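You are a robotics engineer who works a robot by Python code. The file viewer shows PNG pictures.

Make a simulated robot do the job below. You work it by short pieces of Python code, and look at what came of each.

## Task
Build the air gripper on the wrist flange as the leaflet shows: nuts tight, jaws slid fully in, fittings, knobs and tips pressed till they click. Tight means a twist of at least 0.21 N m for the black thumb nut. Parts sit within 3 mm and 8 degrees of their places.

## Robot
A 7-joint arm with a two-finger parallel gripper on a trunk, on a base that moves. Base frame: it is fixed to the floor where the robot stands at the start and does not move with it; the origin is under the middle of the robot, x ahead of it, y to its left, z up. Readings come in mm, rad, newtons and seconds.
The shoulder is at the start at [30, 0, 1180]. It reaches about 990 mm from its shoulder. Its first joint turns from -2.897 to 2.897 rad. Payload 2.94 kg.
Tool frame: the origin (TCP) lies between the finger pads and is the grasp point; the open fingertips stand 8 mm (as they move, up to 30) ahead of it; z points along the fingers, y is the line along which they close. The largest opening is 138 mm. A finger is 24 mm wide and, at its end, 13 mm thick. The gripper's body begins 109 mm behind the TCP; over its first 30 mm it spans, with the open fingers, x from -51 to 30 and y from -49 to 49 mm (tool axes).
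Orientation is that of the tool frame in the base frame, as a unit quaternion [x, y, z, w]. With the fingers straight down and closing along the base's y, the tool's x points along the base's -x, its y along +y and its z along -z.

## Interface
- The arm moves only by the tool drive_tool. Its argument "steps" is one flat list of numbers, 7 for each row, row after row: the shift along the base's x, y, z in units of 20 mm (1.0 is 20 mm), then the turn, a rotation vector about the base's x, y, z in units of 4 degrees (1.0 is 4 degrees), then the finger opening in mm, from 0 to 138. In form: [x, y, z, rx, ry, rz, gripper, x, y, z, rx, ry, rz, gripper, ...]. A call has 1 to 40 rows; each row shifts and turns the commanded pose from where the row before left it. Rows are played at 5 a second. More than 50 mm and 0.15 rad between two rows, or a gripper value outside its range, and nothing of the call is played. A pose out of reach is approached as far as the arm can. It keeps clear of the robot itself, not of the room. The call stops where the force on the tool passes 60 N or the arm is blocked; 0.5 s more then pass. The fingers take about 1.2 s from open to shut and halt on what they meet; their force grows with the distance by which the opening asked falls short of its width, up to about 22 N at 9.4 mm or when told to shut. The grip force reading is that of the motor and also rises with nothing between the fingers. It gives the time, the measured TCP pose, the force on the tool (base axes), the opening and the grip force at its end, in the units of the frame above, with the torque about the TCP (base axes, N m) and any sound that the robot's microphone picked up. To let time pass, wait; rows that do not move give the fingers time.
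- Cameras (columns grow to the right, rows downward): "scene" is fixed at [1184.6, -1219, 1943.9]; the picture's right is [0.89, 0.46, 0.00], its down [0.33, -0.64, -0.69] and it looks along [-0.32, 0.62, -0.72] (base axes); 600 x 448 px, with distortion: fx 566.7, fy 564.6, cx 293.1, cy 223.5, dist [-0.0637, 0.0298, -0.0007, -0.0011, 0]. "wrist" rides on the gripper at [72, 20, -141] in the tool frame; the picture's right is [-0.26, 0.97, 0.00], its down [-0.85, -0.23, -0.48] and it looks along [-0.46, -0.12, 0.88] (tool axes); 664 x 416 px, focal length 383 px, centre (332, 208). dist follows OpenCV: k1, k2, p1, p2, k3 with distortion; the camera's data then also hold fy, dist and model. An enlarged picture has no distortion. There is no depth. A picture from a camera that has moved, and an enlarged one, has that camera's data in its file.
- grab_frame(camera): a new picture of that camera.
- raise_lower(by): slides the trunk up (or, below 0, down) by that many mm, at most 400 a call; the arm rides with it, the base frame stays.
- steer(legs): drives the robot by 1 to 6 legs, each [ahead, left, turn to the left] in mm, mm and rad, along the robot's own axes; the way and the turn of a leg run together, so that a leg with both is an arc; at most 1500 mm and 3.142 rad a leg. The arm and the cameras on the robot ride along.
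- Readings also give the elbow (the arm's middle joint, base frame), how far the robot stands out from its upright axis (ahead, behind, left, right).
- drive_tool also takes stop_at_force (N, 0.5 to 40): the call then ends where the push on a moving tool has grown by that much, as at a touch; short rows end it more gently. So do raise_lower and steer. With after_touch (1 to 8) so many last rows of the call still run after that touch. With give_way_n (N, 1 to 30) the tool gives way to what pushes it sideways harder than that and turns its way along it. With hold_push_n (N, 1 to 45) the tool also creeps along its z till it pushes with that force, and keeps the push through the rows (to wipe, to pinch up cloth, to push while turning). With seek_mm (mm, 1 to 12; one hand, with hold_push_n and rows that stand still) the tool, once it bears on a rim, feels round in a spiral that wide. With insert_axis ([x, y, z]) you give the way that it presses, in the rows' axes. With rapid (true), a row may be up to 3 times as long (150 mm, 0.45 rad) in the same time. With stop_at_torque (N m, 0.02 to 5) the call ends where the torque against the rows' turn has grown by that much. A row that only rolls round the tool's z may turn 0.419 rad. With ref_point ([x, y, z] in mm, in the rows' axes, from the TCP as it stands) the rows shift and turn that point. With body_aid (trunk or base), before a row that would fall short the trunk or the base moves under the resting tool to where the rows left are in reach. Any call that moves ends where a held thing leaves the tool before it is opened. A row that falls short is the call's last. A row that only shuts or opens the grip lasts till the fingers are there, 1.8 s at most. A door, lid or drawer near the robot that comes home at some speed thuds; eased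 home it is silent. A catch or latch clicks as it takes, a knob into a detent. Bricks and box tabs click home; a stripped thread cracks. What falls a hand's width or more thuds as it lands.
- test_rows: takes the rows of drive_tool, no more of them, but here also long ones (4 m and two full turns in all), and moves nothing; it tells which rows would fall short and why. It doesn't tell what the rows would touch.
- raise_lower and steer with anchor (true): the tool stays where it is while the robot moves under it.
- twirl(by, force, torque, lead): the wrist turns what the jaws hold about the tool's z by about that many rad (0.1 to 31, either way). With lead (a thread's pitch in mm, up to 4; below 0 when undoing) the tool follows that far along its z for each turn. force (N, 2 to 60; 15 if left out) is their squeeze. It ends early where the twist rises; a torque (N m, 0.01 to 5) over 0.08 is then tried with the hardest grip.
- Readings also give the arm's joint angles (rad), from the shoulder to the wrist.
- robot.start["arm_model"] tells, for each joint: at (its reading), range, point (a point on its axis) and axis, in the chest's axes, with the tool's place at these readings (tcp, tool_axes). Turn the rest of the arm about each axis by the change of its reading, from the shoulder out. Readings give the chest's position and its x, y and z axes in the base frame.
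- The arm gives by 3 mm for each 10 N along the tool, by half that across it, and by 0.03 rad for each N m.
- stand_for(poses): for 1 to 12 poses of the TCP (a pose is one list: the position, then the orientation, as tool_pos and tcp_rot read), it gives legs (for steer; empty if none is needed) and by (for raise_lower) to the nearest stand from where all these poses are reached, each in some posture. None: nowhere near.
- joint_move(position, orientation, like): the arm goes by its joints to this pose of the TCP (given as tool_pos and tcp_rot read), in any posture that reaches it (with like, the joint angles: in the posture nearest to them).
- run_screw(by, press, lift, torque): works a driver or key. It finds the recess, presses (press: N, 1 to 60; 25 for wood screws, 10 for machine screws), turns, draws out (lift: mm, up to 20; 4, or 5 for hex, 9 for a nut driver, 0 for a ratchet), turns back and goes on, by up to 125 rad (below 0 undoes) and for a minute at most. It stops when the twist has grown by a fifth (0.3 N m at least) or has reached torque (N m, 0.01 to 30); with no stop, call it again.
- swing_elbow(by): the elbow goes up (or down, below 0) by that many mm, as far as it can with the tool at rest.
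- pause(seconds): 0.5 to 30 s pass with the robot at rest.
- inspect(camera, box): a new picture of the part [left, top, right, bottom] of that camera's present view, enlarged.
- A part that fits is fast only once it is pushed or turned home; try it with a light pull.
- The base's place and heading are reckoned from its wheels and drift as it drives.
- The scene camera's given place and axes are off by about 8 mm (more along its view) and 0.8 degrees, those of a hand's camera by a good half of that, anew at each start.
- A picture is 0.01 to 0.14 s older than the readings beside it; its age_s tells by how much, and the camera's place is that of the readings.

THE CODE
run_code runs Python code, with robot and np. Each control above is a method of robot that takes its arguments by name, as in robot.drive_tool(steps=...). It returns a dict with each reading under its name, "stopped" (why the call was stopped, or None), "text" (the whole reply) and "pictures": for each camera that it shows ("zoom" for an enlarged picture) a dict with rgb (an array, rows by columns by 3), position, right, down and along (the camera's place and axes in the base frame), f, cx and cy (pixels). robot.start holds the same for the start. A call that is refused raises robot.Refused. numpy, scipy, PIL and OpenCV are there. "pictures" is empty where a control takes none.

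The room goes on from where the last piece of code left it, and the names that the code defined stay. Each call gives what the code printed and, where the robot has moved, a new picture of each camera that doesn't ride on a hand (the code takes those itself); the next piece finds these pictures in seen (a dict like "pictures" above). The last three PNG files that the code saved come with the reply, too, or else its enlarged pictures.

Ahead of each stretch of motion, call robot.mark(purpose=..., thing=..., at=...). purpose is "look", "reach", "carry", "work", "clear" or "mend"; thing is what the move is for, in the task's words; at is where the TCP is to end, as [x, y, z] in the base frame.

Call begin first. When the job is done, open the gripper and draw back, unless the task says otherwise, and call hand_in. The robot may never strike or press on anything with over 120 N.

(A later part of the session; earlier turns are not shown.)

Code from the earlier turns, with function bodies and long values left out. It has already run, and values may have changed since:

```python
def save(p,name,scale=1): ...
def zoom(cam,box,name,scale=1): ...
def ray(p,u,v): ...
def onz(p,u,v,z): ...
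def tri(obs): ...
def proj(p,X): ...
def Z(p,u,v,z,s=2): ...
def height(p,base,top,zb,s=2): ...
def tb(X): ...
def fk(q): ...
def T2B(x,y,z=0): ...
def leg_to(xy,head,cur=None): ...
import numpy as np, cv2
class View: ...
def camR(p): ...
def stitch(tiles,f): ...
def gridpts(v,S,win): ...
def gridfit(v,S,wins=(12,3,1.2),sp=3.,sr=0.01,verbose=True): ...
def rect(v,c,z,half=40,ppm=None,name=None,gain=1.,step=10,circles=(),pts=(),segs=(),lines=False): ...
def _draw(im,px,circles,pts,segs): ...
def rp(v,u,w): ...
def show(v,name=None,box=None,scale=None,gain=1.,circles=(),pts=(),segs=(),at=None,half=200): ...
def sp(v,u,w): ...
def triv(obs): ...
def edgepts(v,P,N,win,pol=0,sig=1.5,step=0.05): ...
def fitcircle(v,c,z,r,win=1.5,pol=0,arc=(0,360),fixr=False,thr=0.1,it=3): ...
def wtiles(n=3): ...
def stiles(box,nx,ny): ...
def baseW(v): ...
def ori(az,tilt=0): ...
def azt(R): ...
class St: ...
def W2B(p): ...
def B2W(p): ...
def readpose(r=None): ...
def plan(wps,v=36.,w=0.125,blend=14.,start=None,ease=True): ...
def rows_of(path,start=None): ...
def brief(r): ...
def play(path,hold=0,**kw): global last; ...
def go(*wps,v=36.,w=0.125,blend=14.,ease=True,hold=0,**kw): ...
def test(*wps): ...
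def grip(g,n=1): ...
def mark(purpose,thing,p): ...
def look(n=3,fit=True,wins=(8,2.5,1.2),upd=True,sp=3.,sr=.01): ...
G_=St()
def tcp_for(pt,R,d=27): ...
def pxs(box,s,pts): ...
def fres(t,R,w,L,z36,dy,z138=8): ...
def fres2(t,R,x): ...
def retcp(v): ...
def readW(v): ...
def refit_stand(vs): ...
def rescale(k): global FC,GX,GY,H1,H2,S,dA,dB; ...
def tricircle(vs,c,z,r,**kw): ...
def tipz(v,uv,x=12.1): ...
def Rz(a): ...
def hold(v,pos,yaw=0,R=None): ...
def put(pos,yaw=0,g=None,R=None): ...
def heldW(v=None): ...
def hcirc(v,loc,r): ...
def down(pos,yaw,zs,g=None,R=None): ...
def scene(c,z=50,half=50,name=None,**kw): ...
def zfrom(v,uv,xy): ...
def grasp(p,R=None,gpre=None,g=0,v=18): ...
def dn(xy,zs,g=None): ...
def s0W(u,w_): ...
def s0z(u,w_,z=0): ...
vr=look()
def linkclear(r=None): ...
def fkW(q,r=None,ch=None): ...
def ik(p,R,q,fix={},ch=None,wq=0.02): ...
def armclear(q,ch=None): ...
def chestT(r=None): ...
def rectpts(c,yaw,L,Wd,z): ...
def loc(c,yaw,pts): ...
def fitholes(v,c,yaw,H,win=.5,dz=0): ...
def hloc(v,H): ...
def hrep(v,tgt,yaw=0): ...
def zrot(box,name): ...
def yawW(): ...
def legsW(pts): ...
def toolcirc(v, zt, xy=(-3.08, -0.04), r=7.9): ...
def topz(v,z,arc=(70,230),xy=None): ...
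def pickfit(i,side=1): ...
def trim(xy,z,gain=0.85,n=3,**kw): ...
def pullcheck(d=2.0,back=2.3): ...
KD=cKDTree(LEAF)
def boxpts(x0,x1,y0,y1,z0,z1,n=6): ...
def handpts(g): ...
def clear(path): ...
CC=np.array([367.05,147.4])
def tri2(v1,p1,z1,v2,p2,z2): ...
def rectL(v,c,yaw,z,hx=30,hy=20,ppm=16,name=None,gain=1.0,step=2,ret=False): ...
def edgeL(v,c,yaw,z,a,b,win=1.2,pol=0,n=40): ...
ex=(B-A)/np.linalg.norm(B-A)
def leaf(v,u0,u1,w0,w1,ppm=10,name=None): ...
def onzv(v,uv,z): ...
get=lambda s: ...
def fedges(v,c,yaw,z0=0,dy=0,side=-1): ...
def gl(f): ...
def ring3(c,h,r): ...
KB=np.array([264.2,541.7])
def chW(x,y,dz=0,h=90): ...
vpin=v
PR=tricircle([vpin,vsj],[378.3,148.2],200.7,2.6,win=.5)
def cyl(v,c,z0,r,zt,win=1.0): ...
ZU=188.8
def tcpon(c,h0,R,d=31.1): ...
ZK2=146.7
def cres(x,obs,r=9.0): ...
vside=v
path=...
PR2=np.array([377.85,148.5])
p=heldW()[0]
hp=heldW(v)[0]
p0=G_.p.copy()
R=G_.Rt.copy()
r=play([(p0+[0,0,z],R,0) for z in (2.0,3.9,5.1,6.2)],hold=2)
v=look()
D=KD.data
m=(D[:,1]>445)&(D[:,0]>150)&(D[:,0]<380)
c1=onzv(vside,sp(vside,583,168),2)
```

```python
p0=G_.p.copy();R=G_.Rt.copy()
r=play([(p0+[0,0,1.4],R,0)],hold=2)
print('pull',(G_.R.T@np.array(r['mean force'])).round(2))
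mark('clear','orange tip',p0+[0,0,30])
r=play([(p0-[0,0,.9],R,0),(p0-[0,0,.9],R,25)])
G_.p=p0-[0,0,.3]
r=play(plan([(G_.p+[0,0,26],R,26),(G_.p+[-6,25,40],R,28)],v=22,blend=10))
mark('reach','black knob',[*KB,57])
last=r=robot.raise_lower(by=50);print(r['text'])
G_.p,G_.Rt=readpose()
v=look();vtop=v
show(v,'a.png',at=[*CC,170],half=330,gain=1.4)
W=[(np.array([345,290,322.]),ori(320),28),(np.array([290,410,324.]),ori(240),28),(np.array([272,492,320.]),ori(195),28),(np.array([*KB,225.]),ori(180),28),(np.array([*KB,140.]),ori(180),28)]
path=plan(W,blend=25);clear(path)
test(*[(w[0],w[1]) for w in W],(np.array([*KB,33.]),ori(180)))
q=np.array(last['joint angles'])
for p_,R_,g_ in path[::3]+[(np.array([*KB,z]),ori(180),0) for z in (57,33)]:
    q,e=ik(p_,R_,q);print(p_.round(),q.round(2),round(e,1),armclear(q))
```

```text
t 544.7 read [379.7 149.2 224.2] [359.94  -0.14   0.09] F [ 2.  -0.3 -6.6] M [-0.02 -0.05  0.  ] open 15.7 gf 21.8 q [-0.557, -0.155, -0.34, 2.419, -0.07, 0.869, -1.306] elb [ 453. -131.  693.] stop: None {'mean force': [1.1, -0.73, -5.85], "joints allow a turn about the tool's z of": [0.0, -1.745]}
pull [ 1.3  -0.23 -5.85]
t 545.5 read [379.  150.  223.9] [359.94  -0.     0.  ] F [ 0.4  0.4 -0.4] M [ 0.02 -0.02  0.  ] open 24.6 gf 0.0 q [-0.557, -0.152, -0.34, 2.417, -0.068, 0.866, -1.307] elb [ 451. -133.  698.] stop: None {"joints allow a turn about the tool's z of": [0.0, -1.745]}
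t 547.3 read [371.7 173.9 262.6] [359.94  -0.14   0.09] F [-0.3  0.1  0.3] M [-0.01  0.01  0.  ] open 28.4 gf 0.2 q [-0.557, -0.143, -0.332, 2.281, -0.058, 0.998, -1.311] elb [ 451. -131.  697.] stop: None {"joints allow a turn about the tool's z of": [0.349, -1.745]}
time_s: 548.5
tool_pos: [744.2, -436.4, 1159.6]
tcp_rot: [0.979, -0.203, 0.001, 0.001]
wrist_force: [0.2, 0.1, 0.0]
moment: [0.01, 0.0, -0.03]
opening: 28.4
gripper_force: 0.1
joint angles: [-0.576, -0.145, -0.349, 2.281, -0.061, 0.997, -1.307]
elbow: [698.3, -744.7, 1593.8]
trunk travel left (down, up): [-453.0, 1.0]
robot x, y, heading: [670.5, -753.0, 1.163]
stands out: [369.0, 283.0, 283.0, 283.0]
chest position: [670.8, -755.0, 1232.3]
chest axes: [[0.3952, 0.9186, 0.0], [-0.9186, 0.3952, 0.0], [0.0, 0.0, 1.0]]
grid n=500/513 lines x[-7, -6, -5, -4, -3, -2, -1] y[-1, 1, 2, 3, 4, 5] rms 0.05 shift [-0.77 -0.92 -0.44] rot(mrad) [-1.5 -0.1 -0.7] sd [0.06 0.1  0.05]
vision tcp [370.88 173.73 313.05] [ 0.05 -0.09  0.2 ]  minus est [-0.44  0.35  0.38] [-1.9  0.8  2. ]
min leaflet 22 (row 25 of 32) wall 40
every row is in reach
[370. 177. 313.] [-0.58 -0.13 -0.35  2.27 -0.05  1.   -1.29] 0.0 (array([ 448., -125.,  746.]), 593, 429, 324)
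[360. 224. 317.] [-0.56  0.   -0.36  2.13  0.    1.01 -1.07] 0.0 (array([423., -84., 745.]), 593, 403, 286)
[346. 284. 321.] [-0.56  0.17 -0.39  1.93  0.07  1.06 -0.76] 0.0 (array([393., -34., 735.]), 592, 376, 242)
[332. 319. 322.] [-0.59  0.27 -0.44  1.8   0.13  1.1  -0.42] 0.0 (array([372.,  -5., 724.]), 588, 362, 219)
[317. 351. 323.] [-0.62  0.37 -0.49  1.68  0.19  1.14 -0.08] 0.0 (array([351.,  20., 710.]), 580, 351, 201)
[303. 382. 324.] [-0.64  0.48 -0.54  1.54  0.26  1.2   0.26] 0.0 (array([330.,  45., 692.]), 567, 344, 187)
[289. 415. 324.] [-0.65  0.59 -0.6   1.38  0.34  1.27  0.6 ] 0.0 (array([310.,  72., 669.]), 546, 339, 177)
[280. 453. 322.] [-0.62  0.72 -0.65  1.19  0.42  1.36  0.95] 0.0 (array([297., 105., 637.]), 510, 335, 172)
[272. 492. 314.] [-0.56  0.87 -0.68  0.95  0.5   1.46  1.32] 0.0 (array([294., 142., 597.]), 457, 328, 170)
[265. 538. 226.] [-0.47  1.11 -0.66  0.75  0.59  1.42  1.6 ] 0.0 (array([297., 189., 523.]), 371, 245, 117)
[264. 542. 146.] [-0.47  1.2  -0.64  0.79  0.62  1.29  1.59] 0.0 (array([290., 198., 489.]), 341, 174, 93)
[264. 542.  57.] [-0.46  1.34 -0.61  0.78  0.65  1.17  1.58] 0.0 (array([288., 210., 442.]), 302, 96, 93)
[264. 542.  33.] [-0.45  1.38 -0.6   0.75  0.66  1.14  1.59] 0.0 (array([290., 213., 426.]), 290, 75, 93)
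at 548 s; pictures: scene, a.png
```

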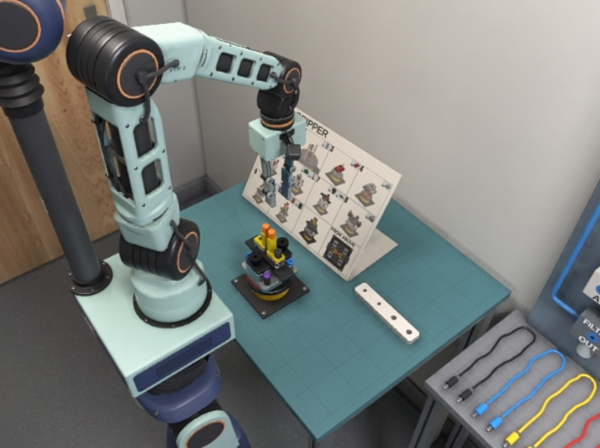

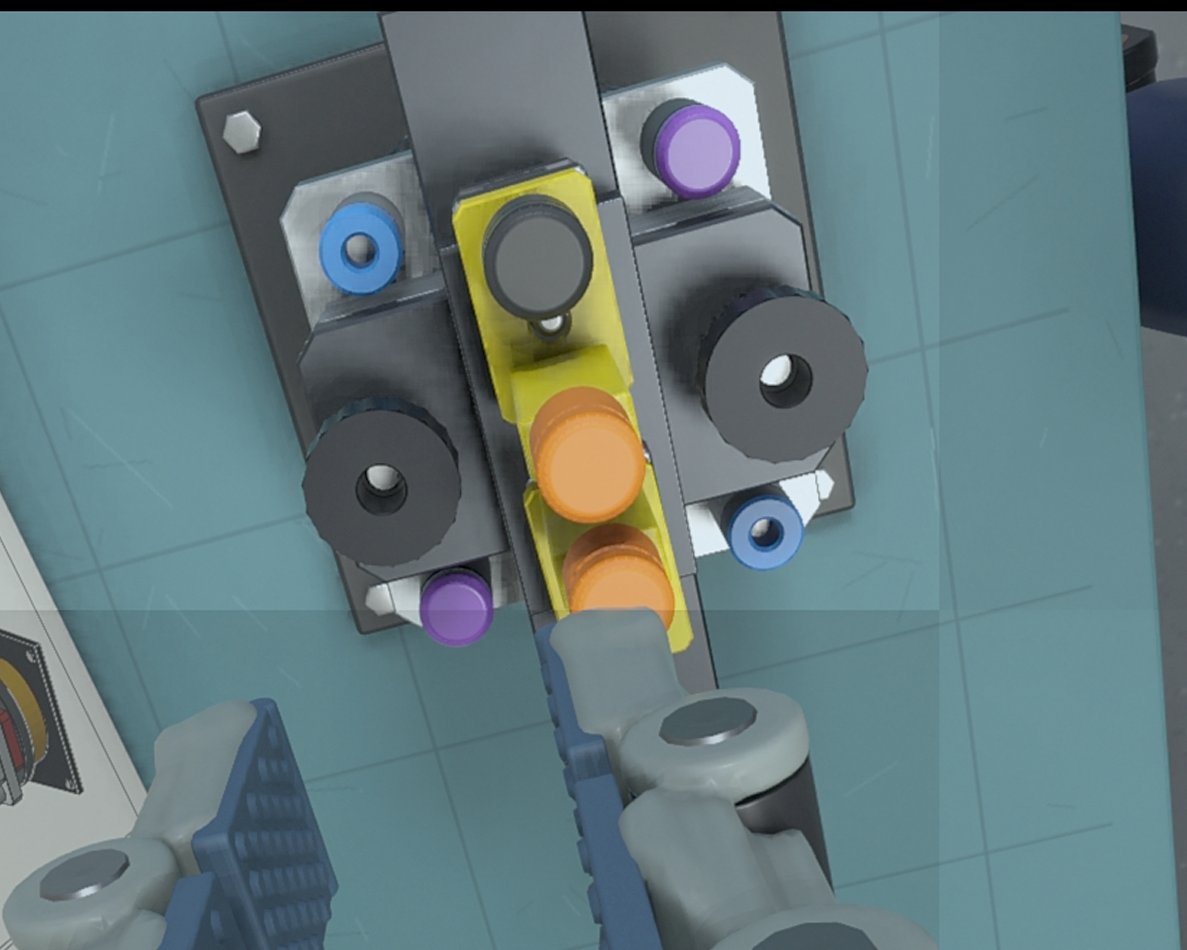

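```python
W=[(np.array([345,290,328.]),ori(315),28),(np.array([295,400,338.]),ori(240),28),(np.array([270,500,338.]),ori(188),28),(np.array([*KB,245.]),ori(180),28),(np.array([*KB,110.]),ori(180),28)]
path=plan(W,blend=25);clear(path)
test(*[(w[0],w[1]) for w in W])
mark('reach','black knob',[*KB,56])
r=play(path,hold=1);linkclear()
v=look();vkb=v
b,t_=cyl(v,KB,0.2,9.0,15.8,win=1.5)
show(v,'a.png',gain=1.6,circles=[b[0],t_[0]])
scene([300,450],280,170,'b.png')
q=np.array(last['joint angles']);print(B2W(last['chest position']))
for z in (57,33):
    q,e=ik(np.array([*KB,z]),ori(180),q);print(z,q.round(2),round(e,1),armclear(q))
```

```text
min leaflet 33 (row 26 of 34) wall 40
every row is in reach
t 555.7 read [263.3 540.8 109.5] [180.05   0.09  -0.45] F [-0.1 -0.3  0. ] M [ 0.01  0.02 -0.01] open 28.4 gf 0.0 q [-0.461, 1.251, -0.6, 0.791, 0.604, 1.237, 1.593] elb [289. 204. 473.] stop: None {"joints allow a turn about the tool's z of": [1.396, -4.887]}
axis distance to leaflet top: forearm 143 hand 93
grid n=266/270 lines x[-5, -4, -3, -2, -1, 0] y[4, 5, 6] rms 0.04 shift [-1.33  1.31 -1.03] rot(mrad) [ 1.1  1.3 -1.1] sd [0.05 0.08 0.11]
vision tcp [262.81 542.36 109.07] [180.01   0.08  -0.35]  minus est [-1.39  0.66 -0.93] [-6.1 -1.4  0.2]
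bottom (array([264.1 , 541.74,   0.5 ,   9.  ]), (30, 37)) top (array([264.23, 541.76,  16.  ,   9.  ]), (37, 37))
[ 430.36782333 -147.8401828   386.56912273]
57 [-0.45  1.33 -0.58  0.78  0.62  1.16  1.59] 0.0 (array([290., 211., 444.]), 303, 96, 93)
33 [-0.45  1.38 -0.58  0.76  0.63  1.13  1.59] 0.0 (array([292., 214., 428.]), 291, 75, 93)
at 556 s; pictures: scene, a.png, b.png
```

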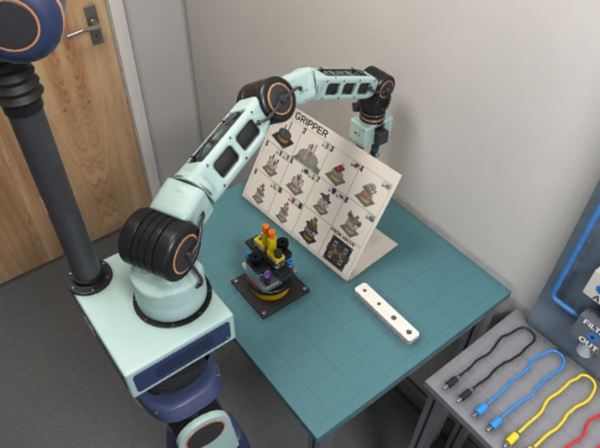

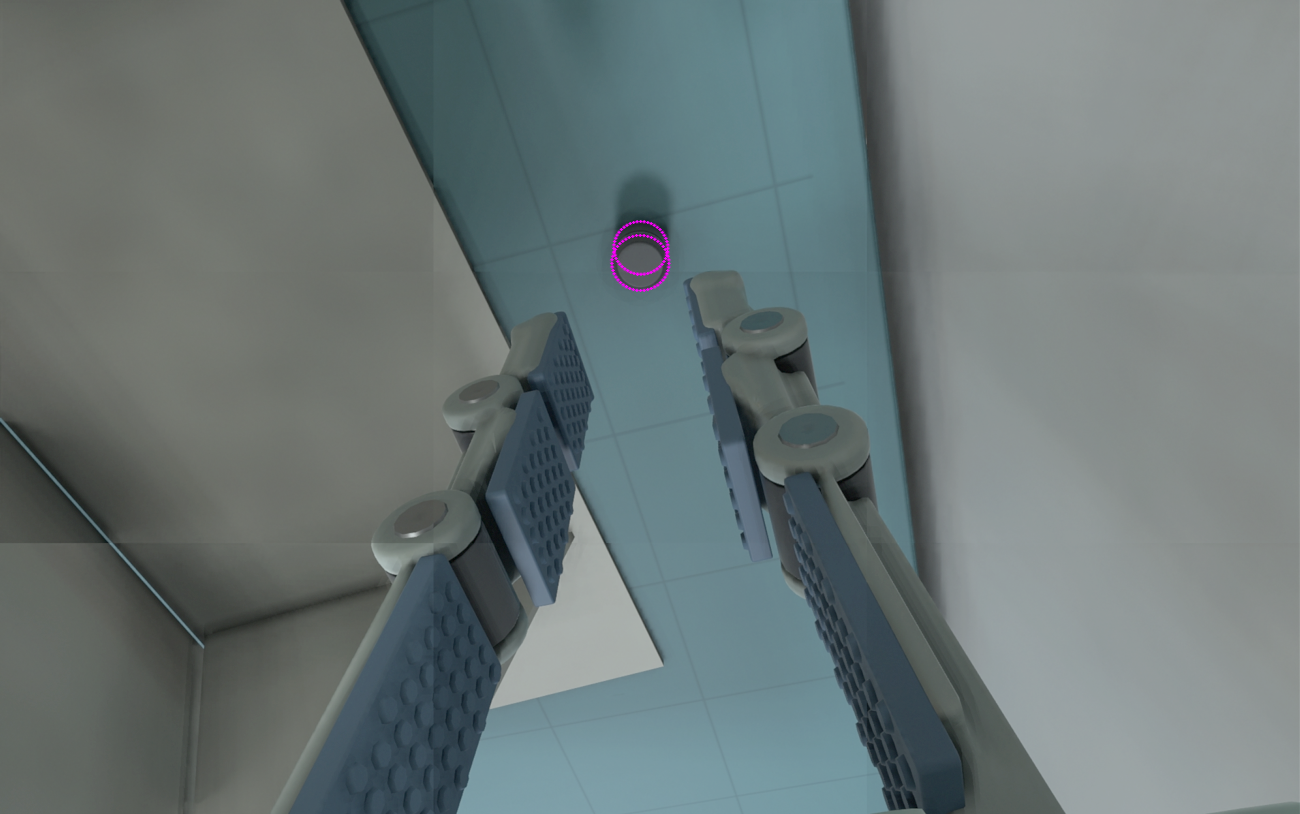

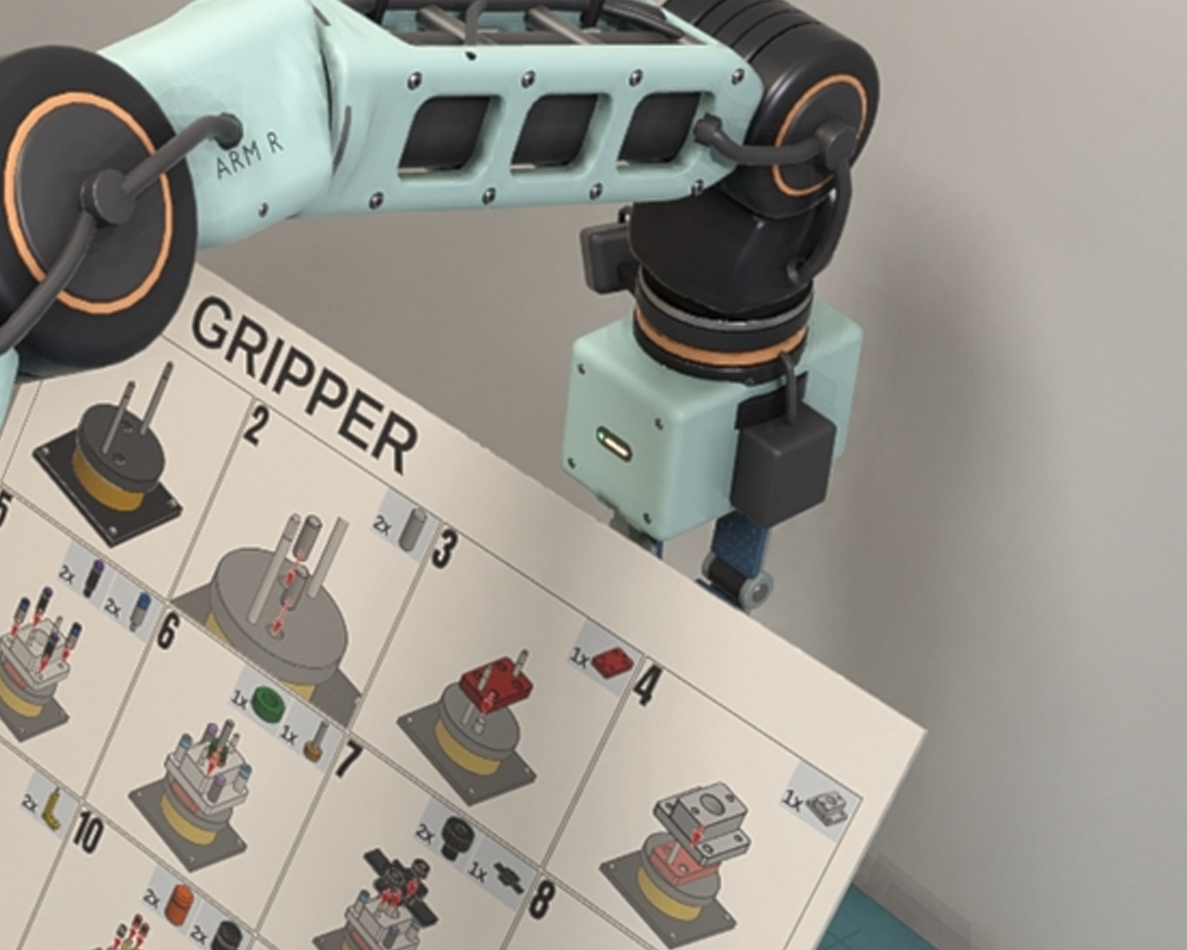

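```python
KB=np.array([264.17,541.75]);g=KB-[1.3,0]
t=g+(G_.p[:2]-g)*.2
mark('reach','black knob',[*g,33.4])
r=play(plan([(np.array([*t,50.]),ori(180),28)],v=24),hold=1);linkclear()
v=look();b,t_=cyl(v,KB,0.2,9.0,15.8)
KB=(b[0][:2]+t_[0][:2])/2;g=KB-[1.3,0]
if np.linalg.norm(G_.p[:2]-g)<3.5 and not r['stopped']:
    t=g+(G_.p[:2]-g)*.25
    r=grasp(np.array([*t,33.6]),gpre=28);linkclear()
    v=look();vkg=v
    b,t_=cyl(v,np.array([KB[0],v.p[1]]),0.2,9.0,15.8)
    hold(v,[*((b[0][:2]+t_[0][:2])/2),0],0)
show(v,'a.png',at=[*KB,10],half=200,gain=2.2,circles=[b[0],t_[0]])
scene([300,450],280,170,'b.png')
```

```text
t 557.3 read [265.2 541.6  50. ] [179.94   0.09   0.14] F [ 0.2  0.7 -1.7] M [-0.01 -0.   -0.02] open 28.4 gf 0.1 q [-0.449, 1.34, -0.572, 0.775, 0.616, 1.147, 1.592] elb [290. 211. 439.] stop: None {"joints allow a turn about the tool's z of": [1.396, -4.887]}
axis distance to leaflet top: forearm 90 hand 92
grid n=138/140 lines x[-5, -4, -3, -2, -1] y[5, 6] rms 0.05 shift [-0.88  1.65 -2.52] rot(mrad) [0.3 0.7 0.2] sd [0.08 0.19 0.12]
vision tcp [263.74 544.18  49.79] [179.98   0.01   0.19]  minus est [ 0.88  2.3  -0.21] [ 3.4 -0.1 -0.4]
bottom (array([264.06, 541.66,   0.5 ,   9.  ]), (30, 37)) top (array([264.31, 541.72,  16.  ,   9.  ]), (37, 37))
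t 558.9 read [264.4 541.5  35.8] [180.05   0.09   0.14] F [0.4 0.2 0. ] M [-0.    0.03  0.  ] open 17.5 gf 21.8 q [-0.45, 1.36, -0.564, 0.784, 0.62, 1.119, 1.59] elb [289. 212. 433.] stop: None {'mean force': [0.02, -0.18, 0.03], "joints allow a turn about the tool's z of": [1.396, -4.887]}
axis distance to leaflet top: forearm 78 hand 92
grid n=113/118 lines x[-5, -4, -3, -2] y[5, 6] rms 0.07 shift [-1.58  2.33 -0.31] rot(mrad) [ 0.9  0.3 -0. ] sd [0.1  0.26 0.12]
vision tcp [262.83 541.62  33.88] [180.     0.02   0.28]  minus est [-0.27 -0.69  0.28] [ 1.5 -0.2  0.4]
bottom (array([264.13, 541.57,   0.5 ,   9.  ]), (27, 37)) top (array([263.8 , 542.39,  16.  ,   9.  ]), (28, 37))
held at [-1.12  0.2  33.89]
at 559 s; pictures: scene, a.png, b.png
```

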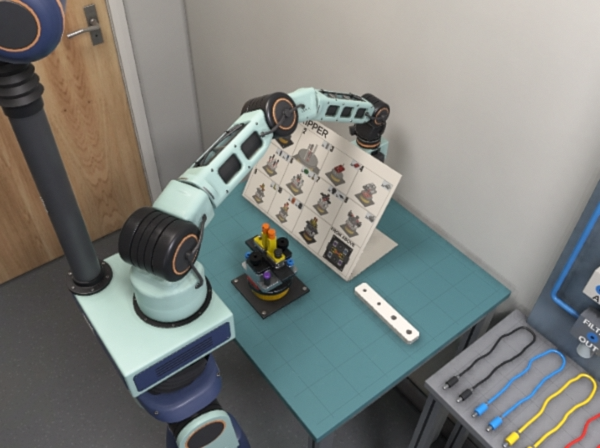

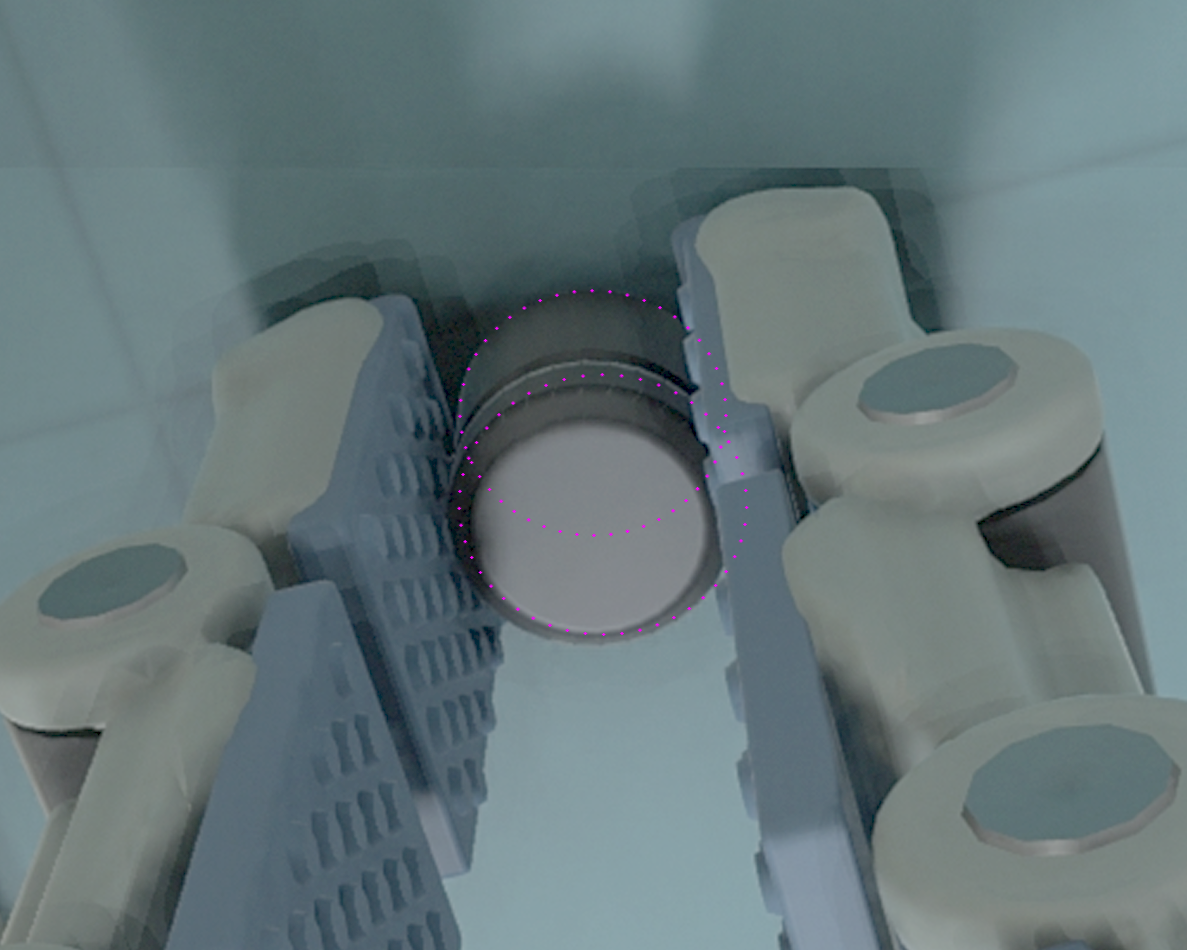

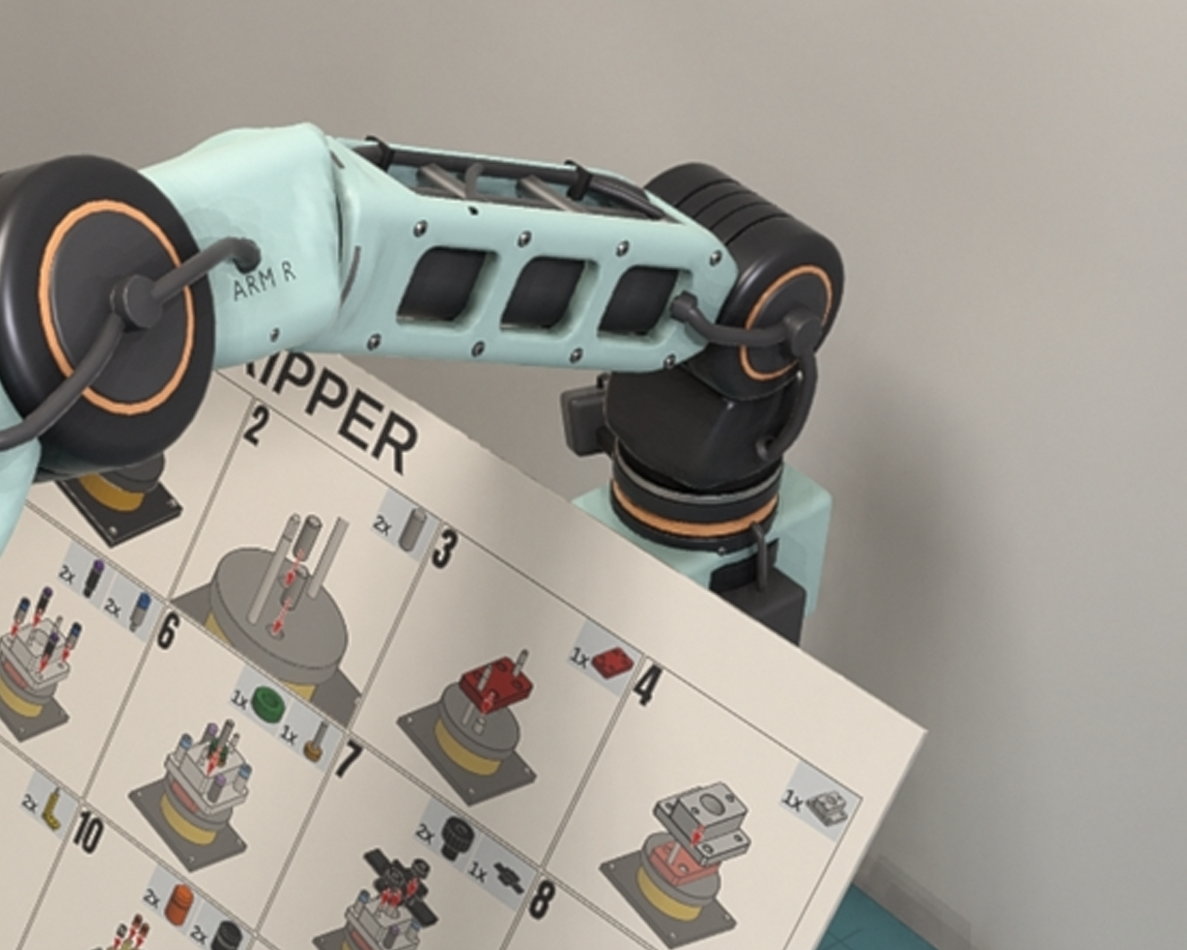

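```python
hold(vkg,[264.17,541.6,0],0)
JL=np.array([333.3,147.4])
Rk=put([0,0,0],0,0)[1]
W=[(np.array([263,541.,245.]),Rk,0),(np.array([270,500,340.]),Rk,0),(np.array([285,385,340.]),Rk,0),put([296,165,200],0,0),put([306,147.4,178],0,0),put([*JL,174],0,0),put([*JL,161.5],0,0)]
path=plan(W,blend=22);clear(path);print(len(path))
test(*[(w[0],w[1]) for w in W],put([*JL,142],0,0)[:2])
mark('carry','black knob',path[-1][0])
r=play(path,hold=2)
v=look();vh=v;hrep(v,[*JL,161.5],0)
hp=heldW(v)[0];b,t_=cyl(v,hp,hp[2]+.2,9.0,15.8)
show(v,'a.png',at=[*JL,160],half=260,gain=1.6,circles=[(*(hp+[0,0,.5]),9.0),(*(hp+[0,0,16]),9.0),(*JL,146.7,4.9)])
rectL(v,JL,0,146.7,hx=30,hy=20,name='c.png',gain=1.2)
scene(JL,160,30,'b.png',gain=1.4,circles=[(*hp,9.0),(*JL,146.7,3.8)])
```

```text
held at [-1.33 -0.18 33.88]
min leaflet 36 (row 2 of 24) wall 41
24
every row is in reach
t 564.2 read [334.6 145.3 196.1] [180.05   0.09   0.14] F [ 0.4 -0.4  0.1] M [0.02 0.01 0.04] open 17.5 gf 21.9 q [-1.145, 0.106, -0.82, 2.492, 0.141, 0.579, 1.78] elb [384. -69. 742.] stop: None {'mean force': [-0.07, -0.31, -0.42], "joints allow a turn about the tool's z of": [2.269, -4.887]}
grid n=657/661 lines x[-4, -3, -2, -1, 0, 1, 2] y[-1, 0, 1, 2, 3, 4] rms 0.05 shift [-1.78 -1.04 -0.78] rot(mrad) [-0.1  0.5  1.8] sd [0.03 0.04 0.04]
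vision tcp [332.37 145.64 195.51] [180.01   0.01   0.28]  minus est [ 0.41 -1.78  0.12] [0.1 0.1 0.2]
held - target [ 0.41 -1.78  0.12] rot deg [0.   0.01 0.01]
bottom (array([333.79, 145.57, 162.12,   9.  ]), (33, 37)) top (array([333.83, 145.3 , 177.62,   9.  ]), (29, 37))
at 564 s; pictures: scene, a.png, c.png, b.png
```

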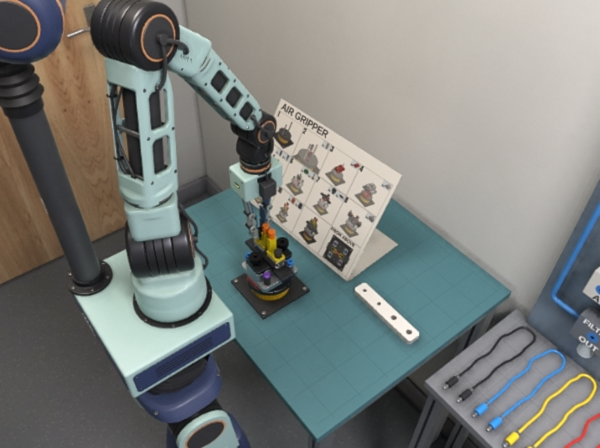

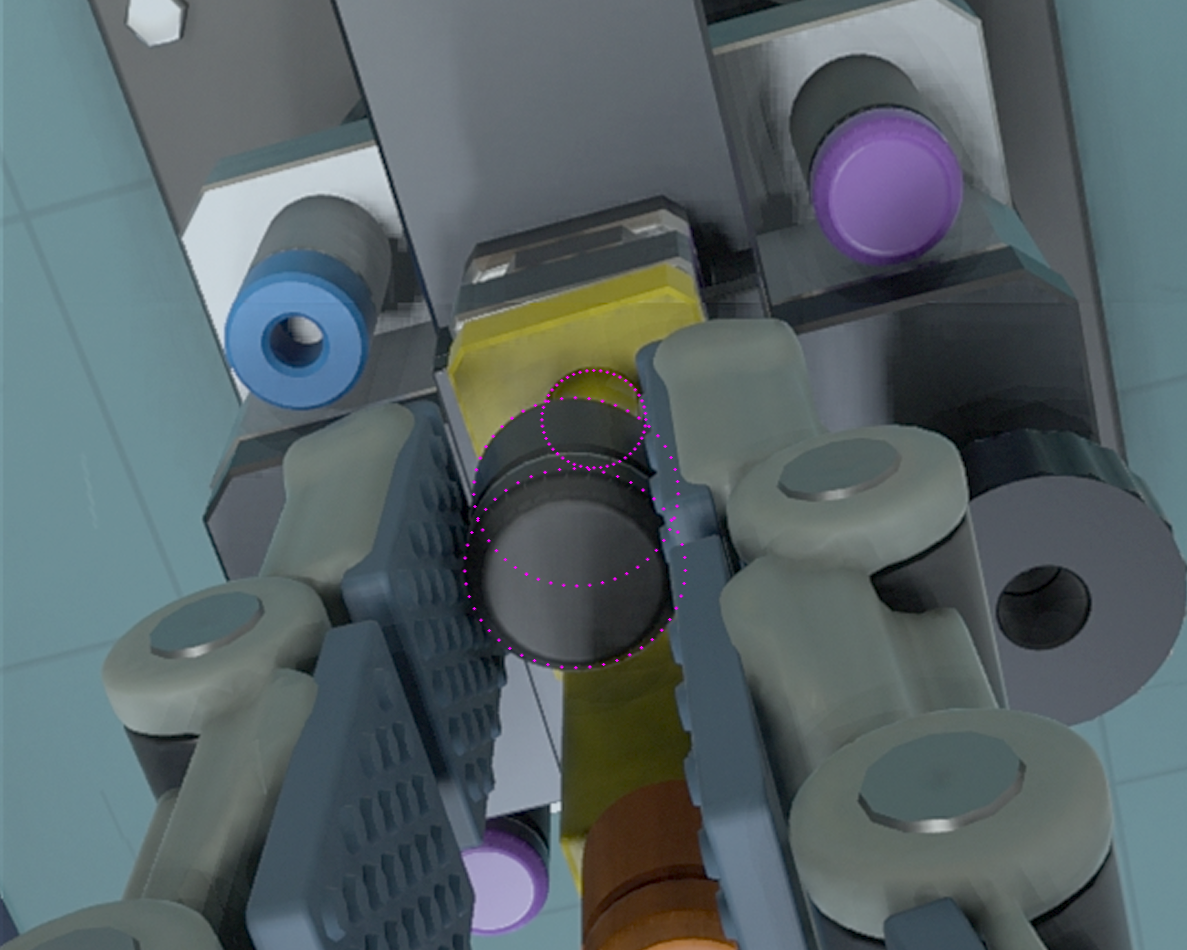

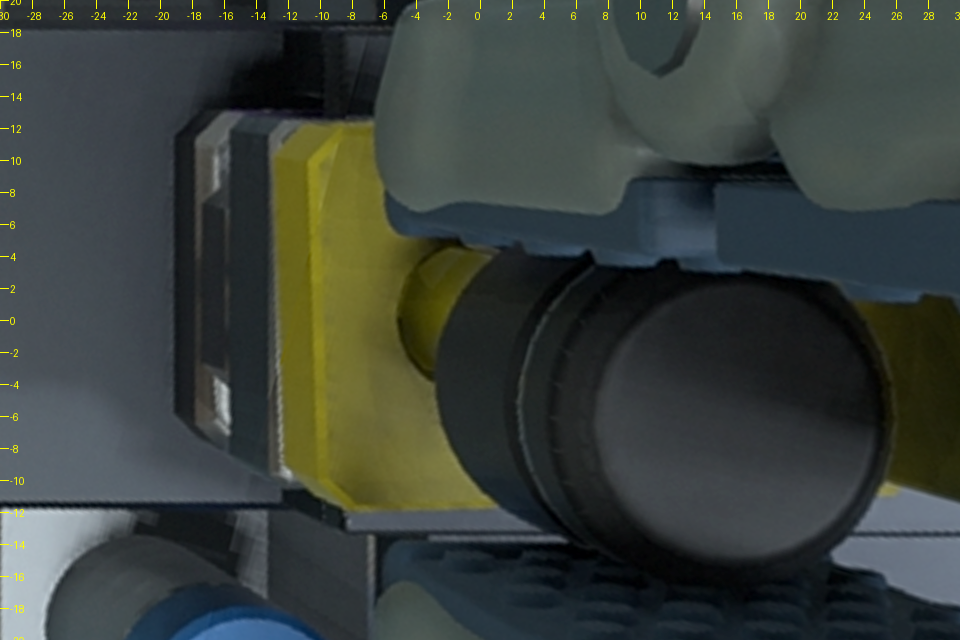

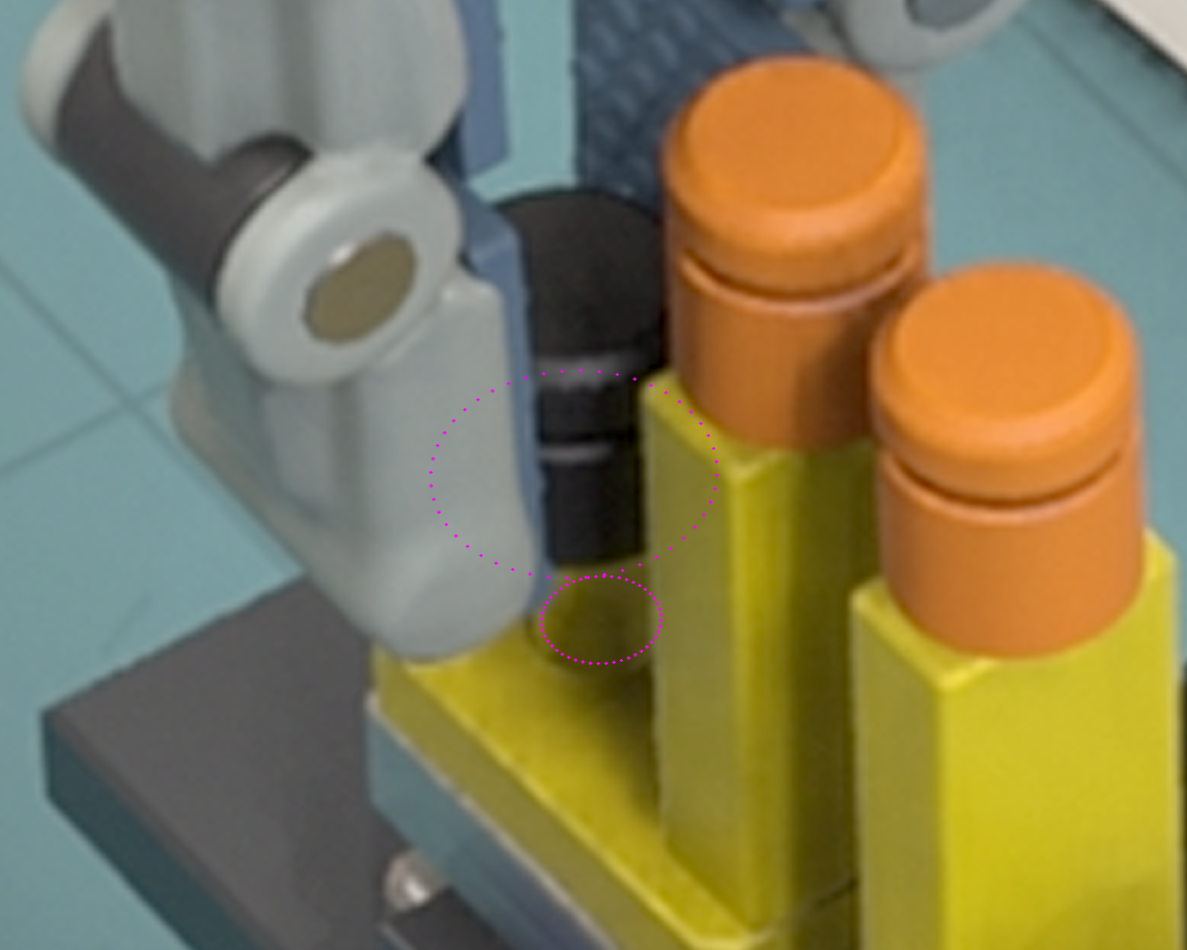

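```python
print(edgeL(vh,JL,0,114.3,(-9.8,-8),(-9.8,8),win=1),edgeL(vpin,JL,0,114.3,(-9.8,-8),(-9.8,8),win=1))
JL=np.array([333.15,147.45])
mark('carry','black knob',put([*JL,ZK2],0,0)[0])
r=trim(JL,158.8,gain=.85)
v=look();hrep(v,[*JL,158.8],0)
p=heldW()[0]
if np.linalg.norm(p[:2]-JL)<.9:
    t=p[:2]+(JL-p[:2])*.6
    mark('work','black knob',put([*JL,ZK2],0,0)[0])
    r=play(dn(t,[157.4,156.4,155.4,154.1,152.5,150.5,149,147.8,146.8,145.8,144.8,143.8,142.8,142]),hold=1,stop_at_force=14)
    v=look();hrep(v,[*JL,ZK2],0)
hp=heldW(v)[0];cyl(v,hp,hp[2]+.2,9.0,15.8)
show(v,'a.png',at=[*JL,155],half=260,gain=1.6,circles=[(*JL,ZK2+.5,9.0),(*JL,ZK2+16,9.0)])
scene(JL,155,35,'b.png',gain=1.4,circles=[(*JL,ZK2+.5,9.0),(*JL,ZK2+16,9.0)])
```

```text
(array([-10.05,   0.  ]), -0.01, 40) (array([-9.52,  0.  ]), -0.23, 40)
t 565.1 read [333.6 147.6 193.2] [180.05   0.09   0.14] F [0.9 0.4 0.2] M [-0.01  0.02 -0.04] open 17.5 gf 22.4 q [-1.136, 0.119, -0.817, 2.489, 0.155, 0.576, 1.765] elb [383. -66. 743.] stop: None {"joints allow a turn about the tool's z of": [2.269, -4.887]}
grid n=655/658 lines x[-4, -3, -2, -1, 0, 1, 2] y[-1, 0, 1, 2, 3, 4] rms 0.05 shift [-1.18 -0.33 -0.34] rot(mrad) [ 1.9  0.9 -0.8] sd [0.03 0.04 0.04]
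vision tcp [332.23 147.34 193.89] [179.99   0.04   0.27]  minus est [0.34 0.14 1.2 ] [-0.3 -0.5 -0.5]
held - target [ 0.44 -0.14  1.2 ] rot deg [-0.01 -0.02 -0.01]
t 568.4 read [333.2 148.2 181.1] [180.05   0.07   0.25] F [-0.7  0.1  1. ] M [0.01 0.03 0.  ] open 17.5 gf 21.3 q [-1.098, 0.169, -0.784, 2.498, 0.236, 0.532, 1.689] elb [365. -58. 737.] stop: stopped in row 14: the force on the tool changed by as much as was asked; the commanded pose now lies on the row's line, as far along as the tool got {"joints allow a turn about the tool's z of": [2.269, -4.887], 'heard': 'snap', 'stopped in row 14': "the force on the tool changed by as much as was asked; the commanded pose now lies on the row's line, as far along as the tool got"}
grid n=640/648 lines x[-4, -3, -2, -1, 0, 1, 2] y[-1, 0, 1, 2, 3, 4] rms 0.05 shift [-2.18 -0.65 -0.16] rot(mrad) [ 2.   0.5 -0.7] sd [0.03 0.03 0.04]
vision tcp [331.38 147.95 180.56] [179.98  -0.03   0.32]  minus est [-1.8  -0.25 -0.5 ] [ 1.3  1.6 -1.1]
held - target [-0.45  0.5  -0.02] rot deg [ 0.04  0.05 -0.02]
bottom (array([332.78, 147.89, 147.18,   9.  ]), (33, 37)) top (array([332.91, 149.14, 162.68,   9.  ]), (24, 37))
at 568 s; pictures: scene, a.png, b.png
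```

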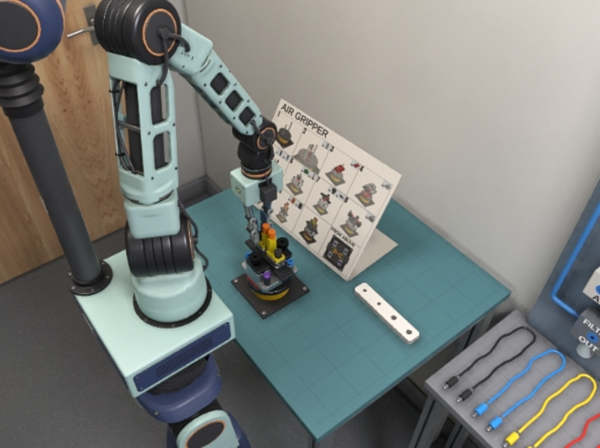

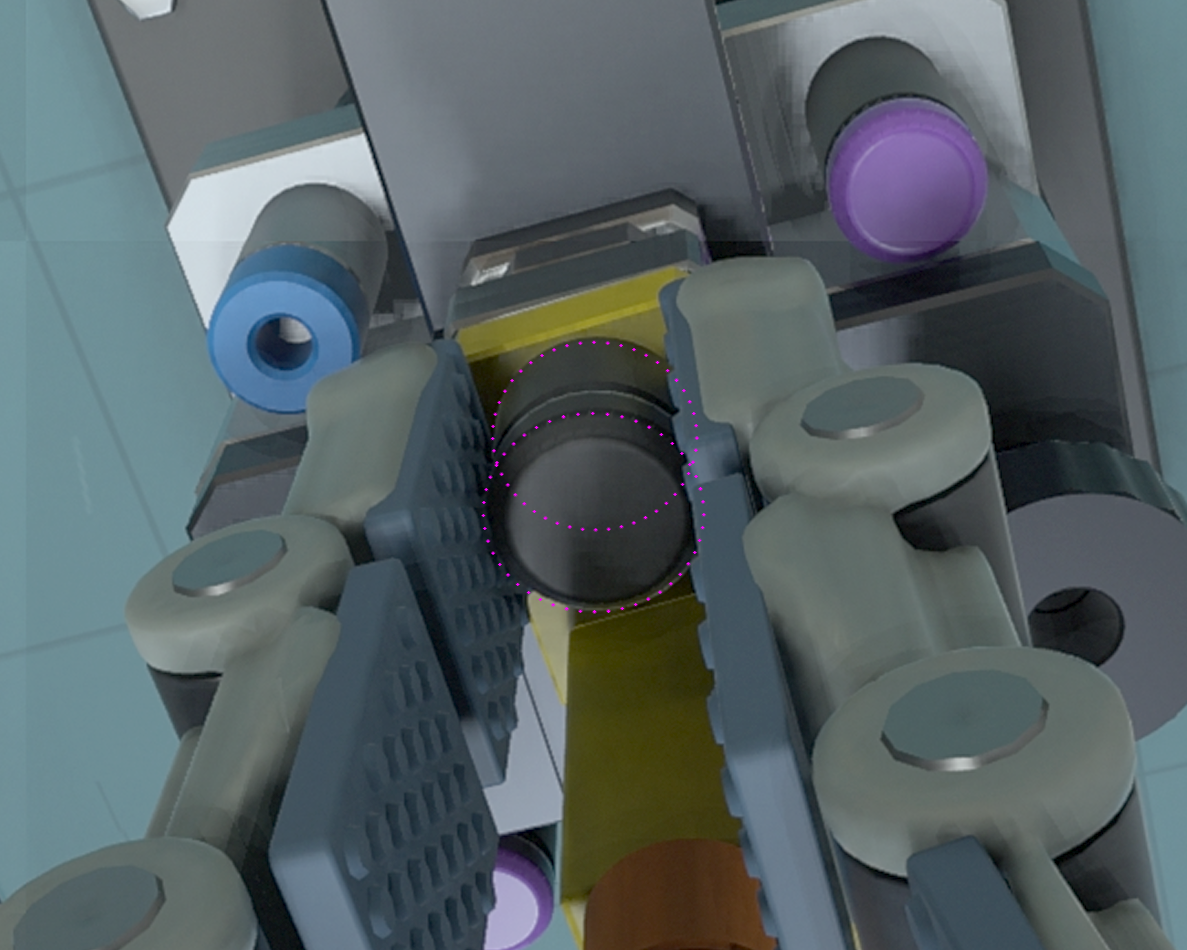

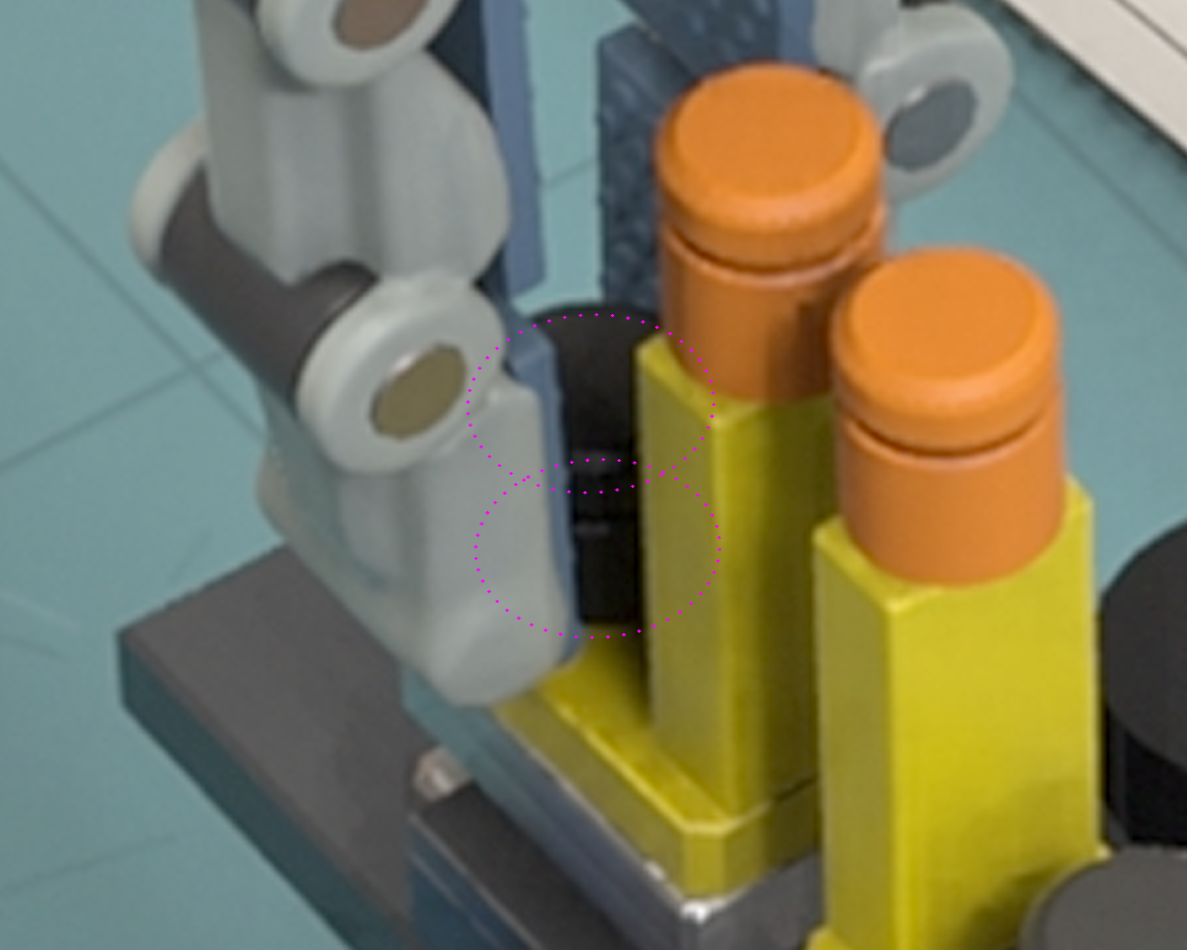

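```python
p0=G_.p.copy();R=G_.Rt.copy()
mark('work','black knob',p0+[0,0,1.5])
r=play([(p0+[.2,0,1.4],R,0),(p0+[.3,0,2.7],R,0)],hold=2)
print('pull',(G_.R.T@np.array(r['mean force'])).round(2))
v=look();hrep(v,[*JL,ZK2],0)
show(v,'a.png',at=[*JL,155],half=260,gain=1.6)
```

```text
t 569.3 read [334.  146.9 183. ] [180.05   0.09   0.14] F [ 0.5 -0.7 -0.1] M [-0.02 -0.03 -0.02] open 17.5 gf 21.7 q [-1.107, 0.161, -0.791, 2.498, 0.22, 0.539, 1.705] elb [368. -59. 739.] stop: None {'mean force': [-0.1, 0.65, -0.54], "joints allow a turn about the tool's z of": [2.269, -4.887], 'heard': 'pop'}
pull [-0.35  0.56 -0.54]
grid n=651/659 lines x[-4, -3, -2, -1, 0, 1, 2] y[-1, 0, 1, 2, 3, 4] rms 0.05 shift [-1.95 -0.23 -0.68] rot(mrad) [ 2.1  1.4 -0.3] sd [0.03 0.03 0.04]
vision tcp [331.58 147.14 182.75] [180.01   0.03   0.24]  minus est [-0.1  -0.81 -0.51] [-1.3 -1.1  0.4]
held - target [-0.22 -0.35  2.17] rot deg [-0.04 -0.02  0.01]
at 569 s; pictures: scene, a.png
```

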